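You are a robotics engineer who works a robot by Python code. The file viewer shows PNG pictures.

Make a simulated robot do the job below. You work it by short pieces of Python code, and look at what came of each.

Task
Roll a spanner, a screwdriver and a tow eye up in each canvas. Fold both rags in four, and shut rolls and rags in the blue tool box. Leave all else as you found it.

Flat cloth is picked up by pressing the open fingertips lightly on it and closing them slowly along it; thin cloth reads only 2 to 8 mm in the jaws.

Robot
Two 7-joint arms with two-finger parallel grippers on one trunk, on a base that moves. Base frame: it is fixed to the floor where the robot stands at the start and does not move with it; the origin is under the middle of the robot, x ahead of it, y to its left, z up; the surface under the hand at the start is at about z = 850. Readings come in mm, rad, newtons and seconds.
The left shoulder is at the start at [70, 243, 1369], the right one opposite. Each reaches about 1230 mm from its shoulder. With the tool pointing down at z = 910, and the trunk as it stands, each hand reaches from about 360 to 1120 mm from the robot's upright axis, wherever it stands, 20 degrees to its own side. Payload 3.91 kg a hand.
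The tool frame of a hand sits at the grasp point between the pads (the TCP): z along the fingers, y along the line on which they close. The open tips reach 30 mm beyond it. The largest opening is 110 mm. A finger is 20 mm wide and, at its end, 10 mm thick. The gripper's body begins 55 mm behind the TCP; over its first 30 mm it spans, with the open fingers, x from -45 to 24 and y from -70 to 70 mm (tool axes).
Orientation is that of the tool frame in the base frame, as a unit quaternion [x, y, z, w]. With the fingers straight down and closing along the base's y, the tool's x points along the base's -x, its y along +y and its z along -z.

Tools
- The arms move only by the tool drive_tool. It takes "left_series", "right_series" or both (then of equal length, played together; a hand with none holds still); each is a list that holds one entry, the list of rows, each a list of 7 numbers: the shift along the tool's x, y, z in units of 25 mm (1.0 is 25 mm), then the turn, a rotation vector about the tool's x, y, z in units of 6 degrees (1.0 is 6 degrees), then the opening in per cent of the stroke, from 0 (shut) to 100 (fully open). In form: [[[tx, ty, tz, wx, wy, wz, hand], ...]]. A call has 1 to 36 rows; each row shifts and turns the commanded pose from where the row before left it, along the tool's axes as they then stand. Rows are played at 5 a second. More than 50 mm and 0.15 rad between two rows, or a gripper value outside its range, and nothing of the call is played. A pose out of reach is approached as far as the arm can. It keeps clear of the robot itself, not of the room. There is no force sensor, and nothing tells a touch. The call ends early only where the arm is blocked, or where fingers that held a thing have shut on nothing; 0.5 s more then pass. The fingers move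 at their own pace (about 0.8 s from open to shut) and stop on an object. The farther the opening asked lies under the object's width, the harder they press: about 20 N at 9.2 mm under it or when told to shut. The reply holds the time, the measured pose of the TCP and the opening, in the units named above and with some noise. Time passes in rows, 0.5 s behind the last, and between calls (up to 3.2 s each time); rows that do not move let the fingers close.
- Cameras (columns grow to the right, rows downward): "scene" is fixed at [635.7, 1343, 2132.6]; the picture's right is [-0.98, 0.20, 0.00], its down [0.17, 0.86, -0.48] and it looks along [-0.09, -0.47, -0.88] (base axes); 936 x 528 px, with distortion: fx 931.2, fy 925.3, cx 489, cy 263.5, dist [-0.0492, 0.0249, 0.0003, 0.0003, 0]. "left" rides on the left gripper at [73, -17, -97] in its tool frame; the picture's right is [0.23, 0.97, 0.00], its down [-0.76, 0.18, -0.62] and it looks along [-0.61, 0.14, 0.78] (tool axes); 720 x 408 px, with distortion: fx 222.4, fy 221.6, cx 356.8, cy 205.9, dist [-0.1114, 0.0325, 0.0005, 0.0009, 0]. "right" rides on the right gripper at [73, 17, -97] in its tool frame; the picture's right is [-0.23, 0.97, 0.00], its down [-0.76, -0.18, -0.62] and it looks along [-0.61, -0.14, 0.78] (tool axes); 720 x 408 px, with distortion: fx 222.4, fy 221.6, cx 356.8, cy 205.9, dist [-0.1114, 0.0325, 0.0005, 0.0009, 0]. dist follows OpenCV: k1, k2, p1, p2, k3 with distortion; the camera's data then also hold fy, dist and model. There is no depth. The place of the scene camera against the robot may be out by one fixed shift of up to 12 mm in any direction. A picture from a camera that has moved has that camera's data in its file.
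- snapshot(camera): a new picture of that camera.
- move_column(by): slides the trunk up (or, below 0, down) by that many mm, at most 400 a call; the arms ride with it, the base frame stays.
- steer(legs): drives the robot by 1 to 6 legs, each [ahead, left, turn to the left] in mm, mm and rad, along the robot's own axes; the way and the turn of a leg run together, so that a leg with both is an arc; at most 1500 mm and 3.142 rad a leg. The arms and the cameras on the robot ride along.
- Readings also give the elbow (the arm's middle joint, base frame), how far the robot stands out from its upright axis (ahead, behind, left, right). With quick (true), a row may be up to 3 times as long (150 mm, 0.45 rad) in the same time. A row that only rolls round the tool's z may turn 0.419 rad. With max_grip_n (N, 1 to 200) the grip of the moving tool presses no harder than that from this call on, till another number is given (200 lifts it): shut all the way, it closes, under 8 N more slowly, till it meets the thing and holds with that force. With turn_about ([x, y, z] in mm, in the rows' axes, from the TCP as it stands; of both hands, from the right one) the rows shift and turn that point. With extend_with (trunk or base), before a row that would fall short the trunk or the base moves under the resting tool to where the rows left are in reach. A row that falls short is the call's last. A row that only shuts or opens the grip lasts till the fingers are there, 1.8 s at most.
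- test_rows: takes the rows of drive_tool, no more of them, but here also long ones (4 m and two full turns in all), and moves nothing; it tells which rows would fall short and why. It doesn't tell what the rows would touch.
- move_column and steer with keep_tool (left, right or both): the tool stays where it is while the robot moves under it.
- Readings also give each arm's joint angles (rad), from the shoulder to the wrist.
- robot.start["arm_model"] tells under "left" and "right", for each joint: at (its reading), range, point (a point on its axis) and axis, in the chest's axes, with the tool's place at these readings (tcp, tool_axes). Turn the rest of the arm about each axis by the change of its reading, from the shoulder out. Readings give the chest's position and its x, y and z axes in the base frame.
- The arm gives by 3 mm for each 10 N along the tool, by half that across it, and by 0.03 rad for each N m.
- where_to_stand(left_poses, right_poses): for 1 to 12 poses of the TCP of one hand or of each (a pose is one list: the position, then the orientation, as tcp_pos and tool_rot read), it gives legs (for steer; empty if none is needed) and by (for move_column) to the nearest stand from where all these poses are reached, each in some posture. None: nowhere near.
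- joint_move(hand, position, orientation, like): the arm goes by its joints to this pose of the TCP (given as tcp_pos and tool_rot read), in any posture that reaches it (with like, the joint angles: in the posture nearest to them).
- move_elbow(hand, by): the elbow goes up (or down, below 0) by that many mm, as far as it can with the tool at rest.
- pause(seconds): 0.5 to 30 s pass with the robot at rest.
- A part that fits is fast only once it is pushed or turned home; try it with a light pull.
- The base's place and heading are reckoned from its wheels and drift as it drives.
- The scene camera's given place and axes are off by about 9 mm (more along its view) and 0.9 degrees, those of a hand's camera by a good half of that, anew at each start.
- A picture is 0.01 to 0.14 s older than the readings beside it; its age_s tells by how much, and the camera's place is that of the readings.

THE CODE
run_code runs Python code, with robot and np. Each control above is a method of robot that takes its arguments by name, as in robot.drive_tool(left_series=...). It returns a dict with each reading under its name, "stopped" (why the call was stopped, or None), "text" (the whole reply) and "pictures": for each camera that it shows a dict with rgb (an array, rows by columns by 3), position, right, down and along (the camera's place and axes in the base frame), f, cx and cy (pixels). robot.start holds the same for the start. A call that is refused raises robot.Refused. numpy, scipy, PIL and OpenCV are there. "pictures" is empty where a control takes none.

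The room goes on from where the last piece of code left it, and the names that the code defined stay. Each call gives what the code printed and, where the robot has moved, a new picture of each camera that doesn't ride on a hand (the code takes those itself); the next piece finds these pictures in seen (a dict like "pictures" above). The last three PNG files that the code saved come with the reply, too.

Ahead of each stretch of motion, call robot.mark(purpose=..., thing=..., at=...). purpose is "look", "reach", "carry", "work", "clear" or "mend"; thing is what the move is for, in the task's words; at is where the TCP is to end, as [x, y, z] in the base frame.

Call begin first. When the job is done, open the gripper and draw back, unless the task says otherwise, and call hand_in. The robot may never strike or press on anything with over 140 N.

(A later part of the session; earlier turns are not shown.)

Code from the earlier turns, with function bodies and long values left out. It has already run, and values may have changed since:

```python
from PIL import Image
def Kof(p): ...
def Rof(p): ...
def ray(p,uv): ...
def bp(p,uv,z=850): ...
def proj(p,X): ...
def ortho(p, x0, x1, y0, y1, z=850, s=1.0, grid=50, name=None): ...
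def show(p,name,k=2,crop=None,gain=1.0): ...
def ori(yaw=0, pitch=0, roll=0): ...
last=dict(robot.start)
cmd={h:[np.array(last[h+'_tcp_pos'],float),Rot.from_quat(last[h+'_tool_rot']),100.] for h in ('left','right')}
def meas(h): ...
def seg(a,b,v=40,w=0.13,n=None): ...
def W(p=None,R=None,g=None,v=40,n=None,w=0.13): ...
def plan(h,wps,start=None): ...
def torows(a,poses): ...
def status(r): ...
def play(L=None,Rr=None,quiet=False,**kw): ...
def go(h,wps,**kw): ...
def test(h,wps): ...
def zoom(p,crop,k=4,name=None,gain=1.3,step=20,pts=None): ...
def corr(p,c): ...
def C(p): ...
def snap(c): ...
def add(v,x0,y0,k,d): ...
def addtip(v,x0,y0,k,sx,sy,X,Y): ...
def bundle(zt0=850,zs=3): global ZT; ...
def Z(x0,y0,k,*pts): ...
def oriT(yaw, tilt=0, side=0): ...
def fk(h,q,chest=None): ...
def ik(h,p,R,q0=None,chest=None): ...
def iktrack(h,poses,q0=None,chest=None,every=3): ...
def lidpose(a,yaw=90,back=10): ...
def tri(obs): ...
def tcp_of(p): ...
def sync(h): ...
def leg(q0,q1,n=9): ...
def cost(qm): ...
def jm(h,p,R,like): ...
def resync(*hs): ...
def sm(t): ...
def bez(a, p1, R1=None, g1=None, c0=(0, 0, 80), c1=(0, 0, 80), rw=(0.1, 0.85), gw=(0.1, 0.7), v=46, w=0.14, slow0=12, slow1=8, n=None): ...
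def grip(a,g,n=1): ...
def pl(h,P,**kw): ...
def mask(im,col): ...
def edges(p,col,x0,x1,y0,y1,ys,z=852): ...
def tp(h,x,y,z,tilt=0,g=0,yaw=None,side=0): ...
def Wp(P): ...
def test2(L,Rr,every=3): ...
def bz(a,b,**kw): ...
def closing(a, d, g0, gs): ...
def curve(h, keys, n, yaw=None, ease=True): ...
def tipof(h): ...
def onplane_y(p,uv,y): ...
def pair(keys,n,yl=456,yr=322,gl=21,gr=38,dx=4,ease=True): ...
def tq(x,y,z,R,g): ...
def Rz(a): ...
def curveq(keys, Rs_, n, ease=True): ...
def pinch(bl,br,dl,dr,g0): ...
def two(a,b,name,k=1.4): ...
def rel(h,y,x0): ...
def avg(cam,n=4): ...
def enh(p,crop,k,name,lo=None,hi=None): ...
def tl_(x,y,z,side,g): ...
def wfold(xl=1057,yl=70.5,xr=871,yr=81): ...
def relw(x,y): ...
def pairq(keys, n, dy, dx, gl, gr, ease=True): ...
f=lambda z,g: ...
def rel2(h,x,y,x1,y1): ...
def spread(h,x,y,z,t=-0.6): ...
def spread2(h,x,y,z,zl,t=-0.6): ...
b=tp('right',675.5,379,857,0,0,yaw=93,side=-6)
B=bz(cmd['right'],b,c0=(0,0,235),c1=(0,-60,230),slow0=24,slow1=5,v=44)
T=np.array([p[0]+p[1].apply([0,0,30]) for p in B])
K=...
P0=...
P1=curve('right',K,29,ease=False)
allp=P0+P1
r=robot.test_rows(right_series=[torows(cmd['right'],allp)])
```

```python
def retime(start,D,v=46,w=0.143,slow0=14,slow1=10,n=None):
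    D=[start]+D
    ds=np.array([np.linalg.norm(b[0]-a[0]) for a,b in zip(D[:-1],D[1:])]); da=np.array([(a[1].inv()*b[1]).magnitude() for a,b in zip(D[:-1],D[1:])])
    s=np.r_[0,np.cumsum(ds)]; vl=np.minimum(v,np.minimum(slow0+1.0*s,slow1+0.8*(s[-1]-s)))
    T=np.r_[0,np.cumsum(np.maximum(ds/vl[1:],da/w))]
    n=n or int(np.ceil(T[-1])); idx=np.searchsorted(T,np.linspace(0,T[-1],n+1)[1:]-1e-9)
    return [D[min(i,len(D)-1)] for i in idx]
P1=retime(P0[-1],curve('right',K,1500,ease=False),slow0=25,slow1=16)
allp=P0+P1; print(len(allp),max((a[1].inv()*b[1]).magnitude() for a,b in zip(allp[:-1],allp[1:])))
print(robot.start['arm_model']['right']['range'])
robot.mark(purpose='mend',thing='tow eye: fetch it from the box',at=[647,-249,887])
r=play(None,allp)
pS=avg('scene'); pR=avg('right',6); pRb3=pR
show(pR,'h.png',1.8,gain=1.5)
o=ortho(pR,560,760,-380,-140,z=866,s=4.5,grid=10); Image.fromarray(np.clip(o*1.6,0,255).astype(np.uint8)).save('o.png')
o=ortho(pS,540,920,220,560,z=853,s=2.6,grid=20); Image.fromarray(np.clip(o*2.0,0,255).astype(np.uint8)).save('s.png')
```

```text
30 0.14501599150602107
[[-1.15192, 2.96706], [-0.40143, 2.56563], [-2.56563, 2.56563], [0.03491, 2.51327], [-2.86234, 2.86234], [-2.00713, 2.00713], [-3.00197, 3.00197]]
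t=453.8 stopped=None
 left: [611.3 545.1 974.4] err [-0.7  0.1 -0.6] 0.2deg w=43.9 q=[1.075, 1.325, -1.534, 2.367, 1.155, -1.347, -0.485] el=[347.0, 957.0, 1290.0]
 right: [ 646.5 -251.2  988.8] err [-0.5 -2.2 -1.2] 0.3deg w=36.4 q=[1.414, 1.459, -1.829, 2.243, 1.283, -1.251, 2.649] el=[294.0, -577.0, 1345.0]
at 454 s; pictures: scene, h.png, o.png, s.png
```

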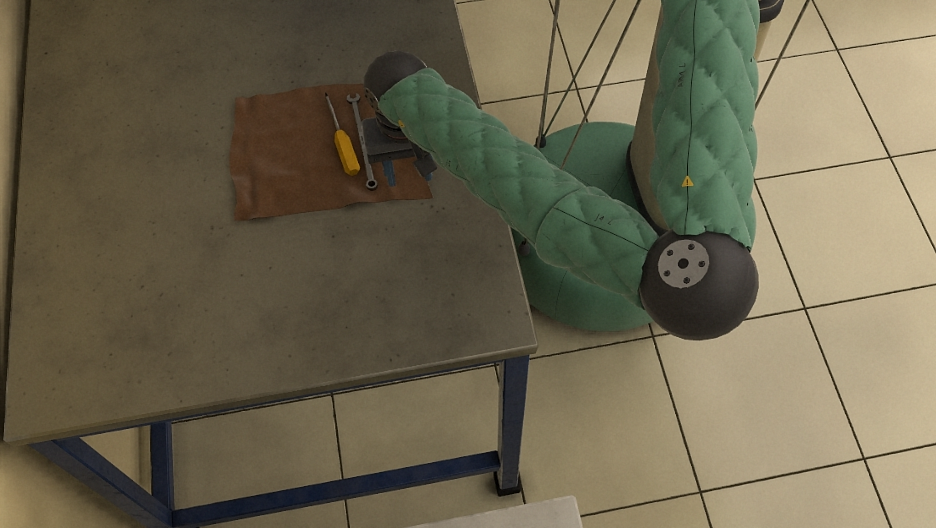

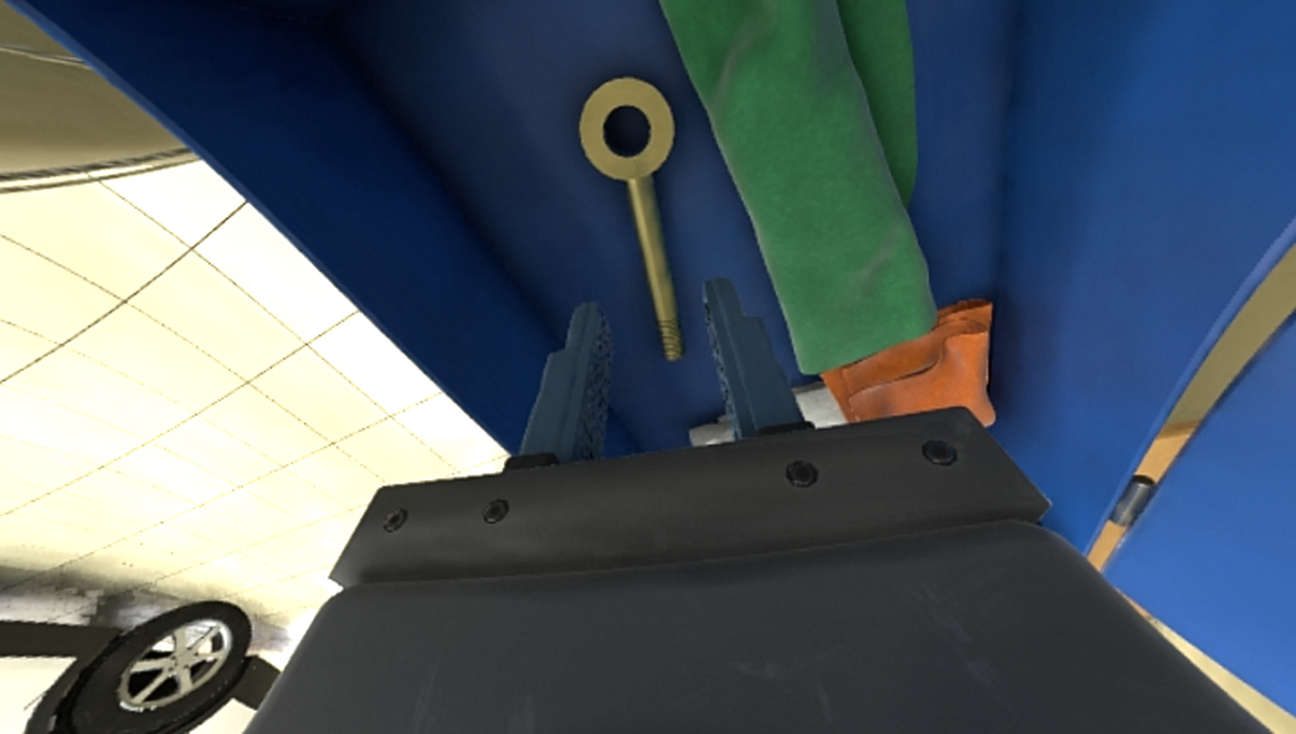

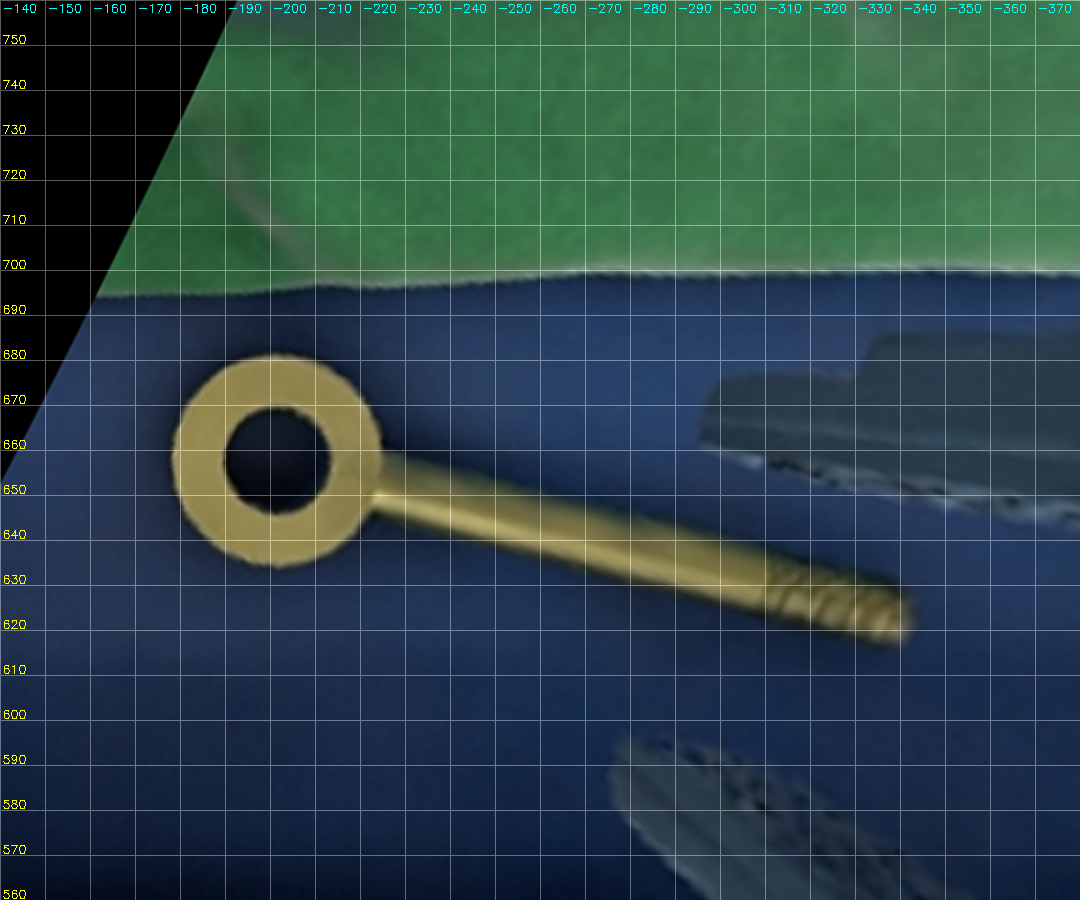

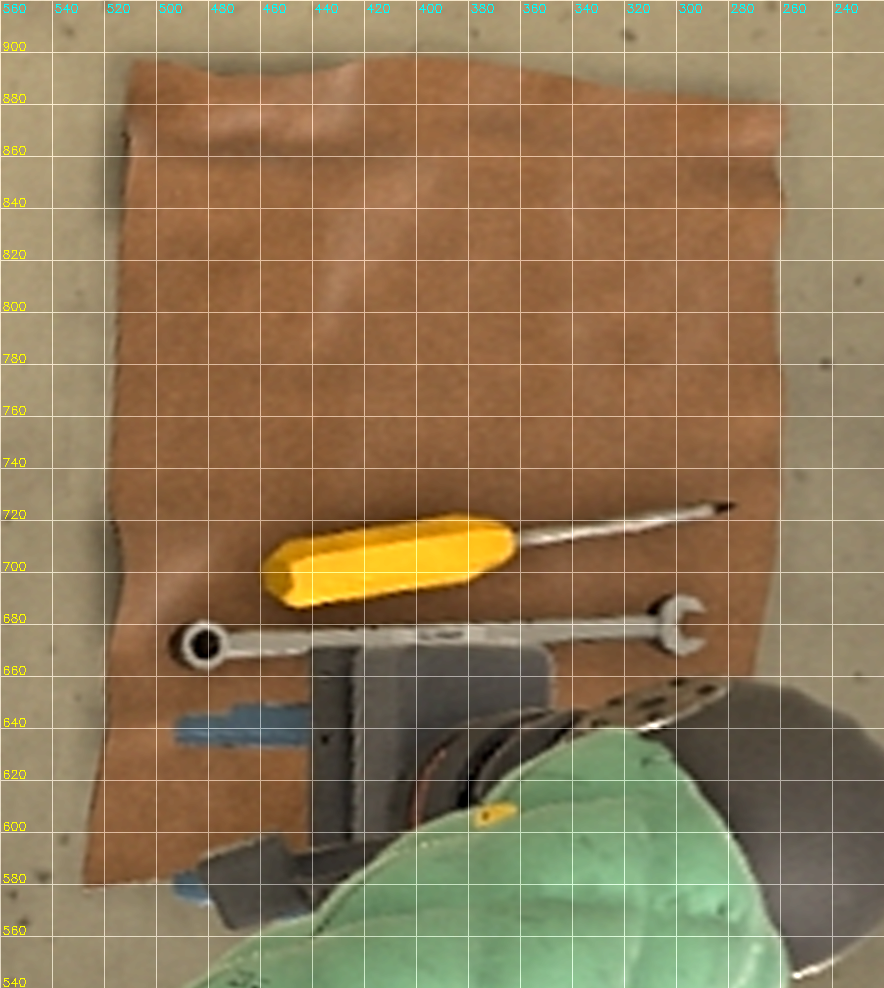

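```python
b=tp('right',647.2,-246.3,858.2,0,34,yaw=-104)
P=bz(cmd['right'],b,c0=(0,0,-30),c1=(0,0,30),slow0=20,slow1=5)
r=play(None,P+[b,[b[0],b[1],0],[b[0],b[1],0]],max_grip_n=60)
if last['right_gripper_width']>10:
    robot.mark(purpose='mend',thing='tow eye: lay it on the brown canvas',at=[677,379,890])
    r=play(None,[[b[0]+[0,0,dz],b[1],0] for dz in (3,8,17,30)])
pR=avg('right',4); show(pR,'h.png',1.8,gain=1.5)
```

```text
t=456.7 stopped=None
 left: [610.9 545.3 974.5] err [-1.1  0.3 -0.5] 0.2deg w=43.9 q=[1.077, 1.325, -1.534, 2.367, 1.157, -1.347, -0.485] el=[346.0, 958.0, 1290.0]
 right: [ 647.  -246.5  887.3] err [-0.2 -0.2 -0.9] 0.4deg w=15.7 q=[1.332, 1.365, -1.946, 2.145, 1.161, -1.091, 2.709] el=[338.0, -565.0, 1321.0]
t=458.0 stopped=None
 left: [611.  545.3 974.4] err [-1.   0.3 -0.6] 0.2deg w=43.9 q=[1.077, 1.325, -1.534, 2.367, 1.157, -1.347, -0.485] el=[346.0, 958.0, 1290.0]
 right: [ 646.8 -246.   917.6] err [-0.4  0.3 -0.6] 0.4deg w=15.5 q=[1.356, 1.395, -1.913, 2.18, 1.194, -1.141, 2.693] el=[325.0, -569.0, 1328.0]
at 458 s; pictures: scene, h.png
```

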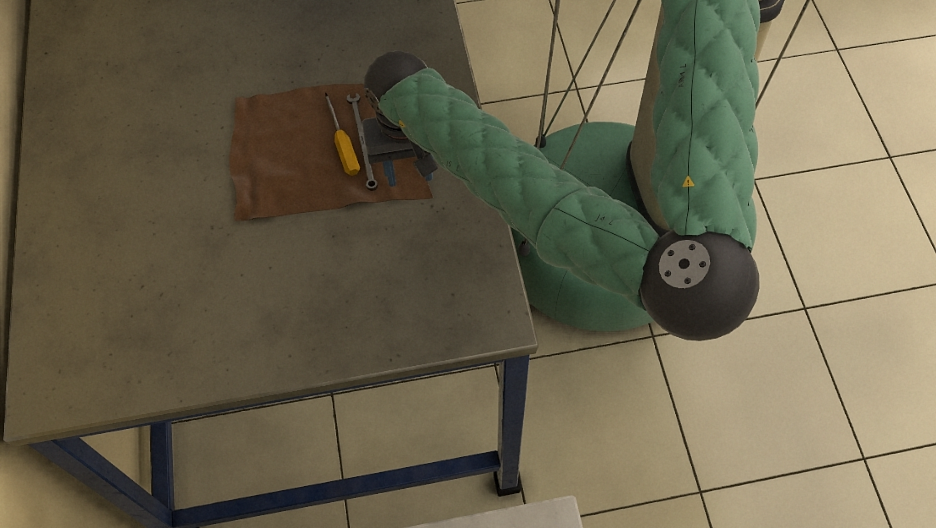

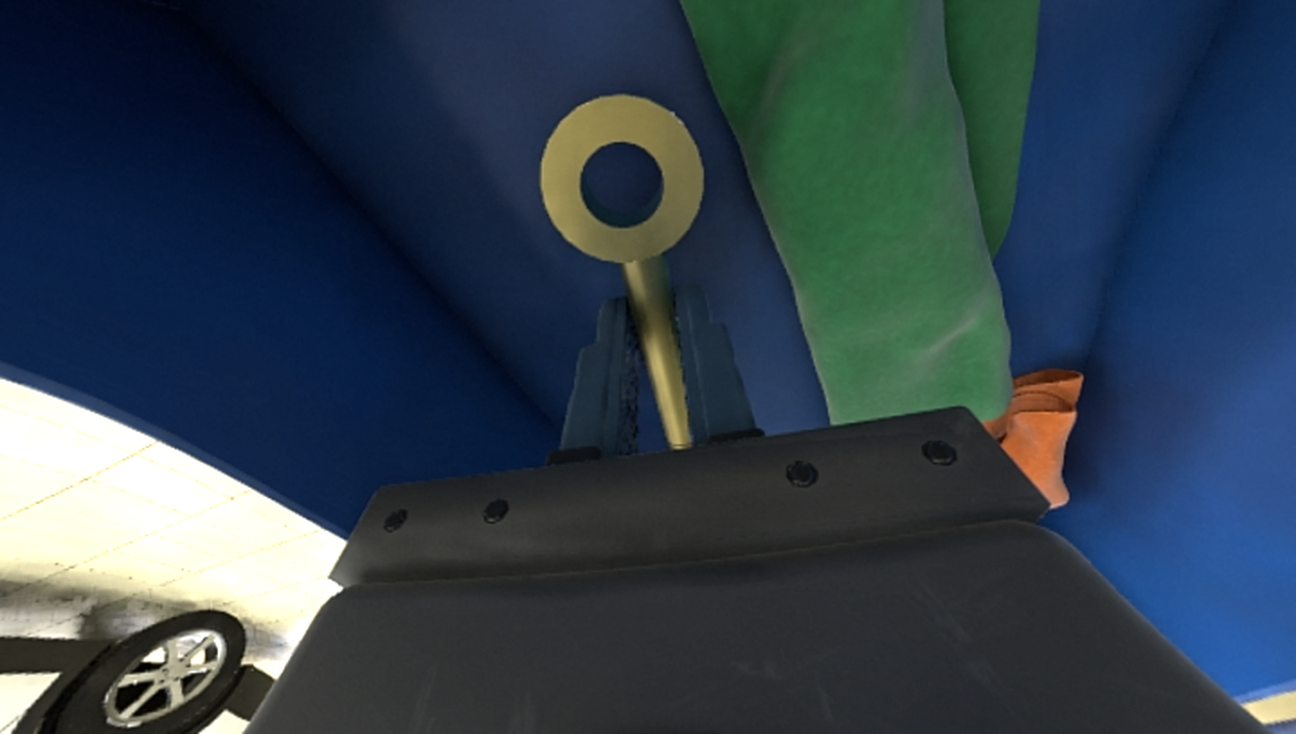

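```python
s=tipof('right')
K=[(s[0],s[1],s[2],0,0,-104),(649,-244,975,0,0,-100),(654,-170,1050,0,0,-70),(660,-10,1065,0,0,-20),(668,160,1040,0,0,30),(674,310,980,0,0,76),(677,375,910,0,0,95),(677,383,861,0,0,96)]
P=retime(cmd['right'],curve('right',K,1500,ease=False),v=40,w=0.13,slow0=16,slow1=4)
print(len(P)); print(np.round([p[0]+p[1].apply([0,0,30]) for p in P])[::2])
if test2([cmd['left']],P,2):
    r=play(None,P)
    pR=avg('right',4); pL=avg('left',4); two(pL,pR,'h.png',1.5)
```

```text
33
[[ 648. -249.  915.]
 [ 650. -238.  990.]
 [ 652. -206. 1029.]
 [ 654. -166. 1052.]
 [ 656. -120. 1062.]
 [ 658.  -75. 1066.]
 [ 659.  -28. 1066.]
 [ 661.   22. 1063.]
 [ 664.   70. 1058.]
 [ 666.  119. 1049.]
 [ 668.  169. 1038.]
 [ 670.  215. 1023.]
 [ 672.  259. 1006.]
 [ 674.  309.  980.]
 [ 676.  358.  938.]
 [ 677.  383.  879.]
 [ 677.  383.  861.]]
every row is in reach
t=465.0 stopped=None
 left: [611.  547.  973.9] err [-1.   2.  -1.1] 0.3deg w=43.9 q=[1.08, 1.323, -1.536, 2.377, 1.154, -1.354, -0.475] el=[348.0, 957.0, 1290.0]
 right: [677.1 384.5 891.3] err [0.1 1.5 0.3] 0.4deg w=15.5 q=[1.398, 0.145, -1.951, 1.841, 1.272, -1.227, 0.112] el=[730.0, -87.0, 1261.0]
at 465 s; pictures: scene, h.png
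```

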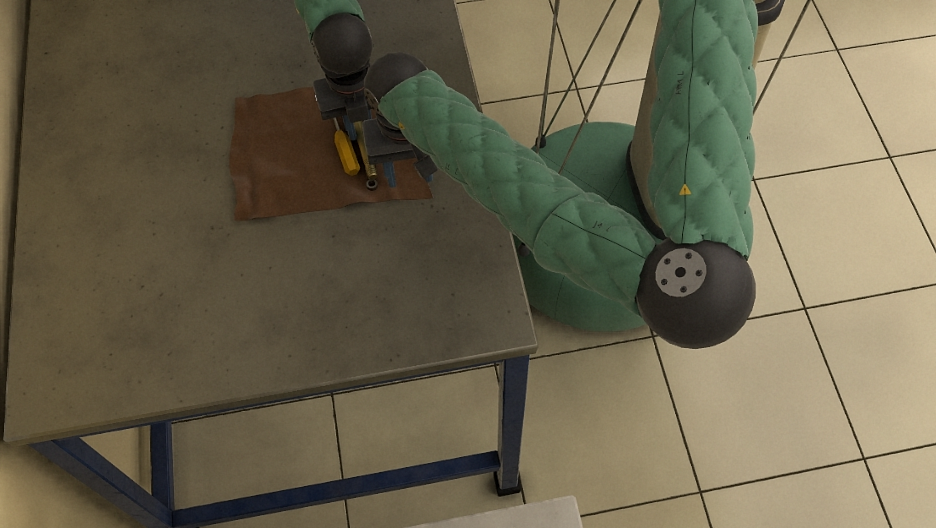

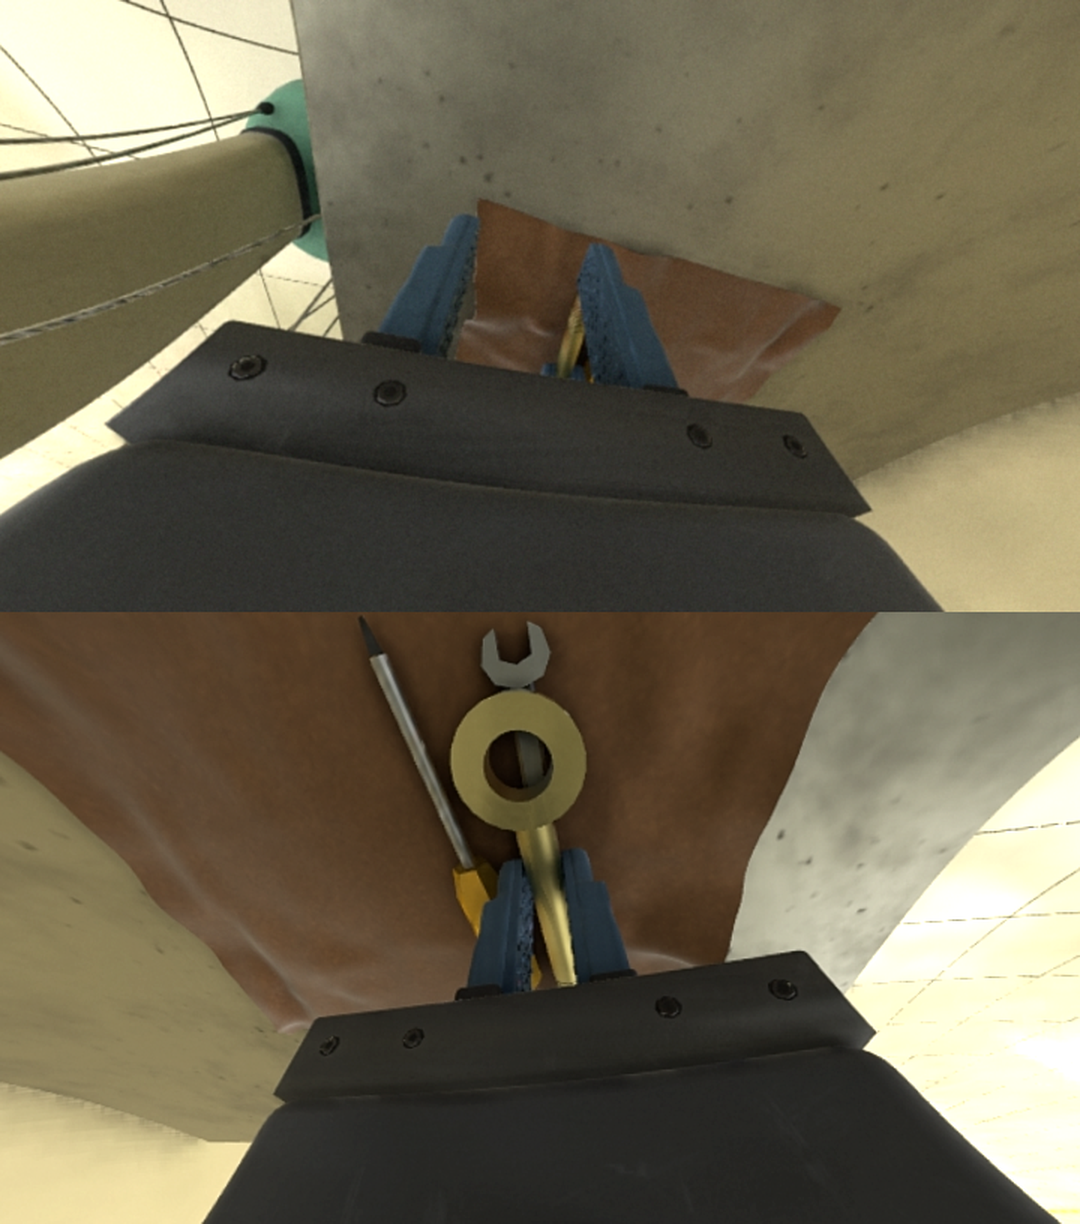

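```python
P0=[tp('right',677,382,859,0,0,yaw=96),tp('right',674.5,382,859,0,24,yaw=96),tp('right',674.5,382,859,0,24,yaw=96)]
r=play(None,P0,quiet=True)
YL,YR=478,330
bl=tp('left',607.5,YL,857,0,40); br=tp('right',598,YR,859,0,40)
PR=bz(cmd['right'],br,c0=(0,0,85),c1=(0,0,85),gw=(0.3,0.8),slow0=9,slow1=7)
PL=[cmd['left']]*2+bz(cmd['left'],bl,c0=(0,-15,0),c1=(0,0,70),slow0=8,slow1=7,n=len(PR)-1)
print(len(PL),len(PR))
if test2(PL,PR,2):
    robot.mark(purpose='mend',thing='brown canvas: reach its near edge',at=bl[0].tolist())
    r=play(PL,PR)
    pS=avg('scene'); pL=avg('left',4); pR=avg('right',4); two(pL,pR,'h.png',1.5)
    a=ortho(pL,540,760,410,550,z=853,s=4,grid=20); b=ortho(pR,540,760,250,390,z=853,s=4,grid=20)
    Image.fromarray(np.clip(np.hstack([a*1.6,b*1.3]),0,255).astype(np.uint8)).save('c.png')
    o=ortho(pS,540,920,220,560,z=860,s=2.6,grid=20); Image.fromarray(np.clip(o*2.0,0,255).astype(np.uint8)).save('s.png')
```

```text
7 6
every row is in reach
t=469.3 stopped=None
 left: [606.4 478.4 886.3] err [-1.1  0.4 -0.7] 0.2deg w=41.0 q=[0.986, 1.141, -1.614, 2.306, 0.981, -1.319, -0.326] el=[413.0, 919.0, 1224.0]
 right: [597.9 329.9 888.8] err [-0.1 -0.1 -0.2] 0.1deg w=39.6 q=[1.377, 0.218, -1.991, 2.042, 1.169, -1.26, 0.361] el=[723.0, -127.0, 1250.0]
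at 469 s; pictures: scene, h.png, c.png, s.png
```

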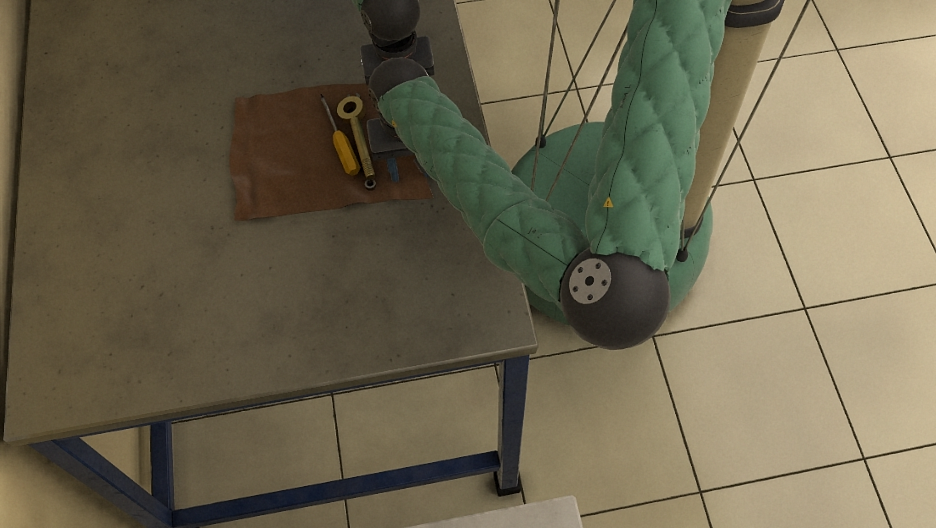

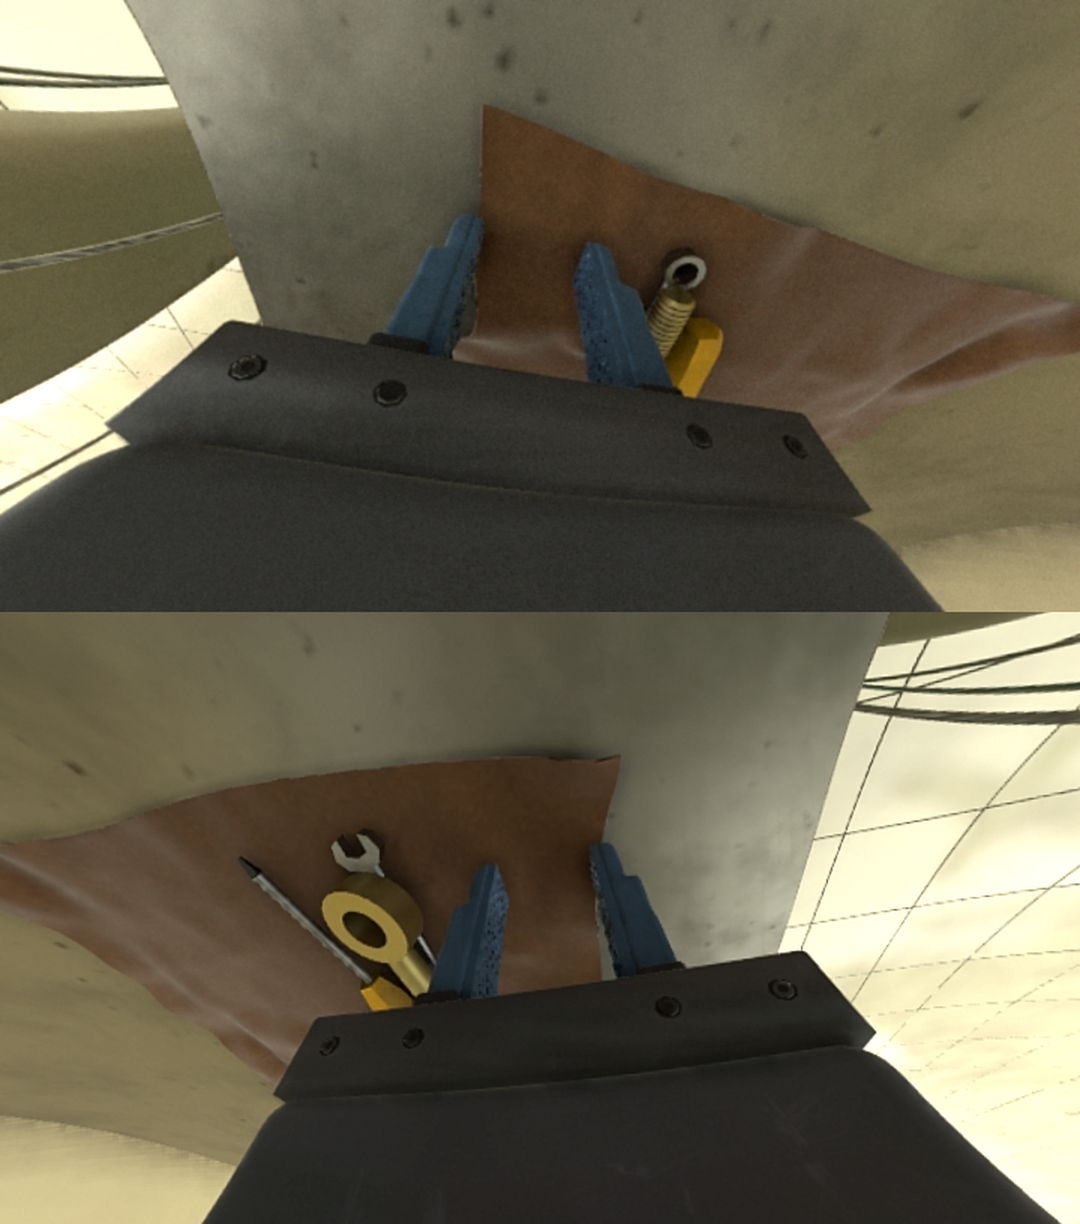

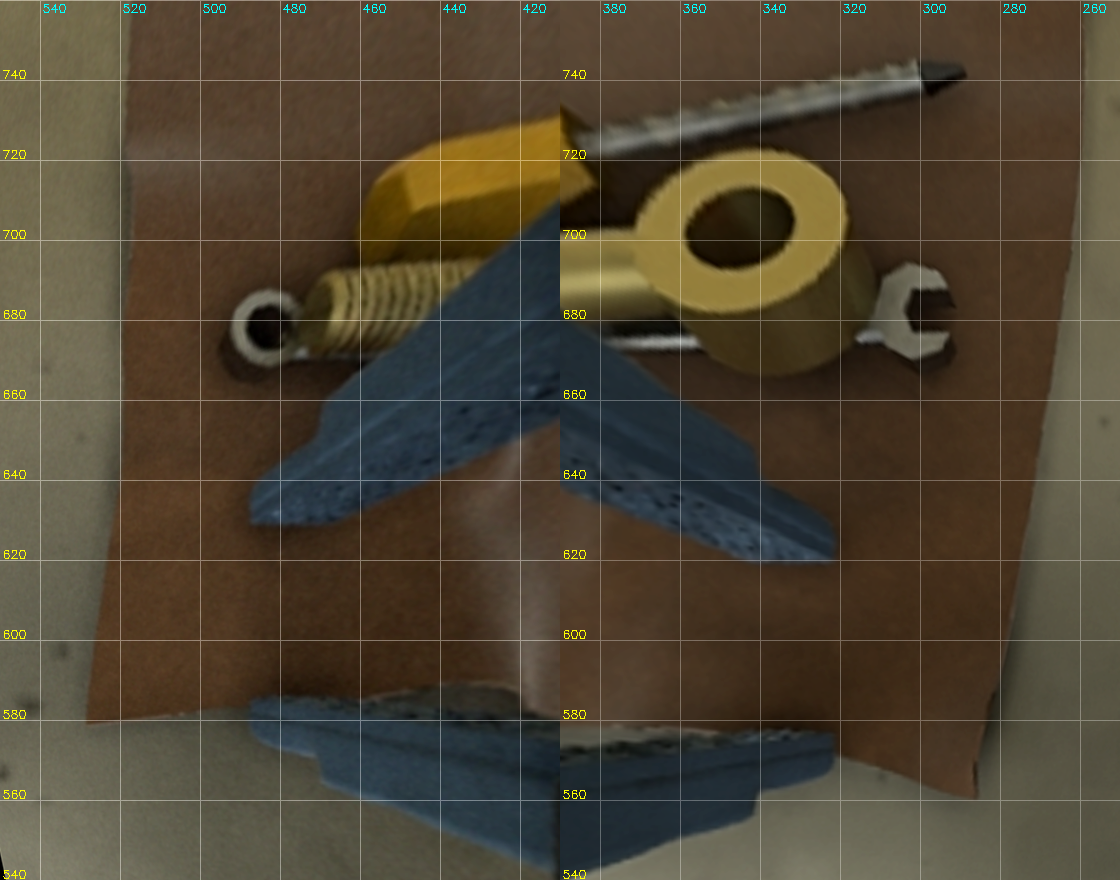

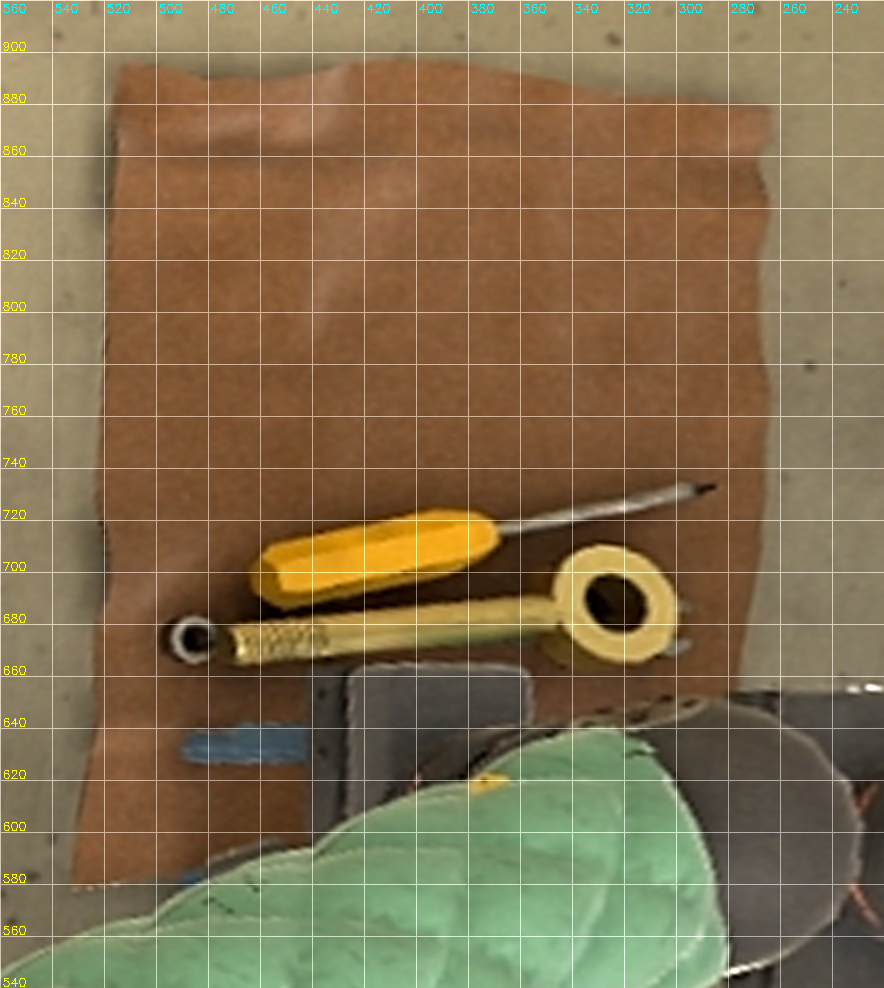

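```python
ok=pinch(tp('left',610.5,YL,849.2,0,40),tp('right',599.5,YR,849.0,0,40),[.9,0,0],[.9,0,0],40)
if ok:
    xl,xr=tipof('left')[0],tipof('right')[0]
    PL=curve('left',[(xl,YL,849.2,0,0),(636,YL-1,875,-8,0),(655,YL-3,895,-22,0),(679,YL-5,899,-36,0),(705,YL-7,888,-48,0)],10)
    PR=curve('right',[(xr,YR,849.0,0,0),(627,YR-5,879,-8,0),(651,YR-12,902,-22,0),(684,YR-16,904,-36,0),(717,YR-18,890,-48,0)],10)
    if test2(PL,PR,2):
        robot.mark(purpose='work',thing='canvas (brown): roll its edge over the tools',at=PL[-1][0].tolist())
        r=play(PL,PR)
pS=avg('scene'); pL=avg('left',4); pR=avg('right',4); two(pL,pR,'h.png',1.5)
o=ortho(pS,540,920,220,560,z=860,s=2.6,grid=20); Image.fromarray(np.clip(o*2.0,0,255).astype(np.uint8)).save('s.png')
```

```text
t=471.9 stopped=None
 left: [627.1 477.8 881.6] err [-1.4 -0.2  2.4] 0.4deg w=8.1 q=[0.993, 1.119, -1.602, 2.257, 1.012, -1.318, -0.36] el=[423.0, 913.0, 1220.0]
 right: [616.4 330.  881.7] err [-1.1  0.   2.7] 0.2deg w=7.7 q=[1.379, 0.223, -1.995, 2.004, 1.182, -1.237, 0.318] el=[723.0, -129.0, 1251.0]
every row is in reach
t=474.4 stopped=None
 left: [725.5 470.7 908. ] err [-1.8 -0.3 -0.1] 0.3deg w=7.7 q=[1.108, 0.855, -1.566, 1.73, 1.852, -1.81, -0.665] el=[541.0, 826.0, 1198.0]
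 right: [738.7 311.8 910.7] err [-0.6 -0.2  0.6] 0.2deg w=2.7 q=[1.267, 0.248, -1.773, 1.473, 2.08, -1.557, -0.403] el=[707.0, -139.0, 1202.0]
at 474 s; pictures: scene, h.png, s.png
```

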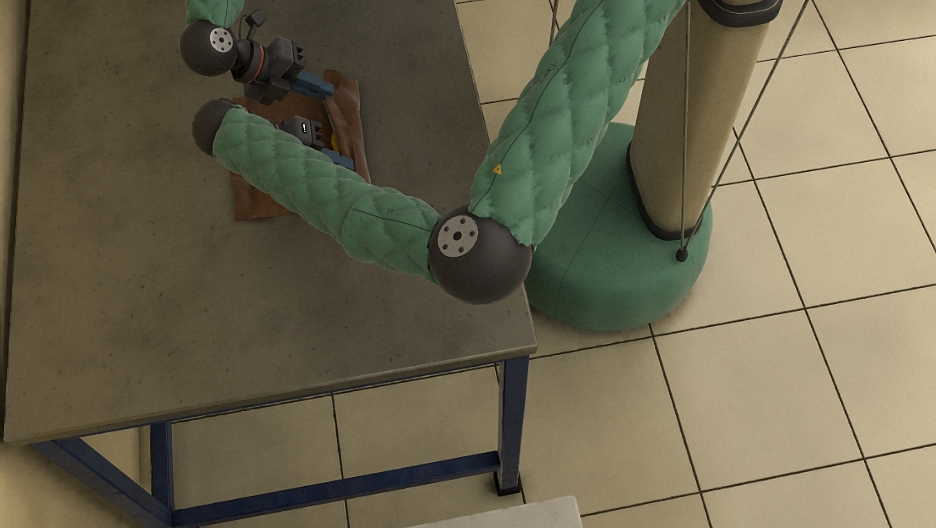

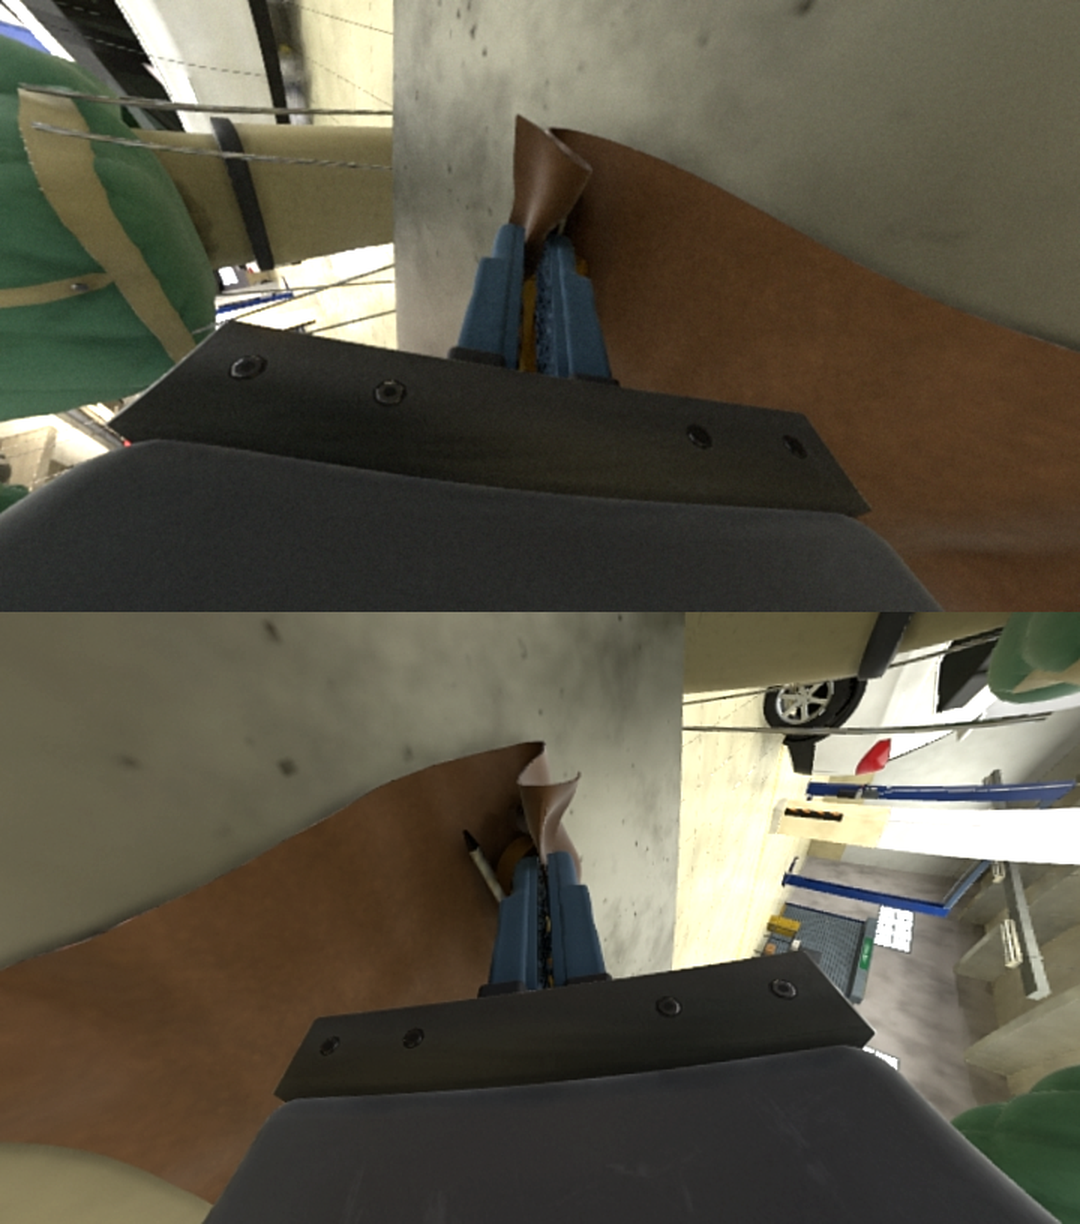

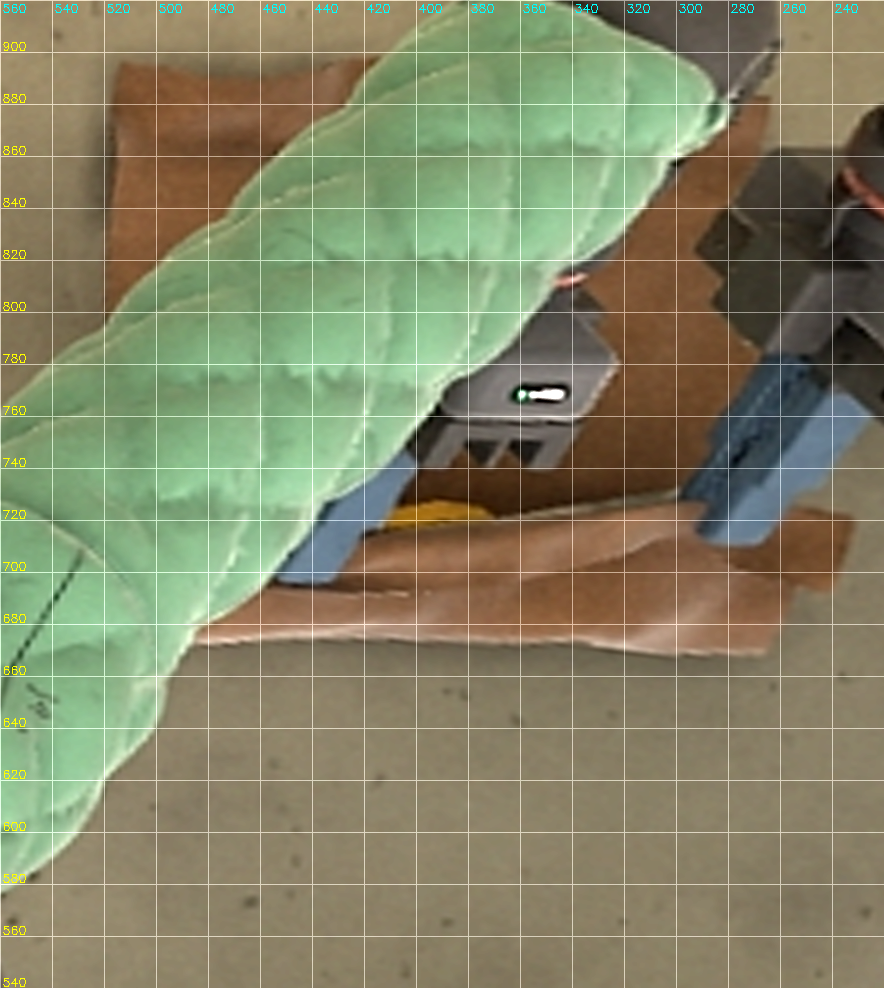

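```python
YL,YR=470,312
robot.mark(purpose='reach',thing='canvas (brown), far edge',at=[867,YL,892])
PL=[tp('left',704,471,890,-48,10),tp('left',703,471,892,-48,20)]+curve('left',[(703,471,892,-48,20),(722,471,891,-45,22),(750,471,886,-39,24),(795,470,897,-25,32),(845,470,893,-9,40),(867,470,863,0,40)],12)
PR=[tp('right',716,312,891,-48,10),tp('right',715,312,893,-48,20)]+curve('right',[(715,312,893,-48,20),(734,312,890,-45,22),(760,312,884,-39,24),(798,312,895,-25,32),(840,312,891,-9,40),(859,312,861,0,40)],12)
if test2(PL,PR,2):
    r=play(PL,PR)
    pS=avg('scene'); pL=avg('left',4); pR=avg('right',4); two(pL,pR,'h.png',1.5)
    a=ortho(pL,660,930,410,550,z=853,s=3.6,grid=20); b=ortho(pR,660,930,240,380,z=853,s=3.6,grid=20)
    Image.fromarray(np.clip(np.hstack([a*1.6,b*1.3]),0,255).astype(np.uint8)).save('c.png')
    o=ortho(pS,600,940,220,560,z=865,s=2.6,grid=20); Image.fromarray(np.clip(o*2.0,0,255).astype(np.uint8)).save('s.png')
```

```text
every row is in reach
t=477.7 stopped=None
 left: [866.1 469.9 893.1] err [-0.9 -0.1  0.1] 0.3deg w=39.8 q=[1.145, 0.88, -1.534, 1.784, 1.23, -1.342, -0.641] el=[539.0, 835.0, 1215.0]
 right: [859.2 311.4 891.9] err [ 0.2 -0.6  0.9] 0.1deg w=39.8 q=[1.429, 0.244, -1.92, 1.574, 1.41, -1.183, -0.183] el=[726.0, -139.0, 1281.0]
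at 478 s; pictures: scene, h.png, c.png, s.png
```

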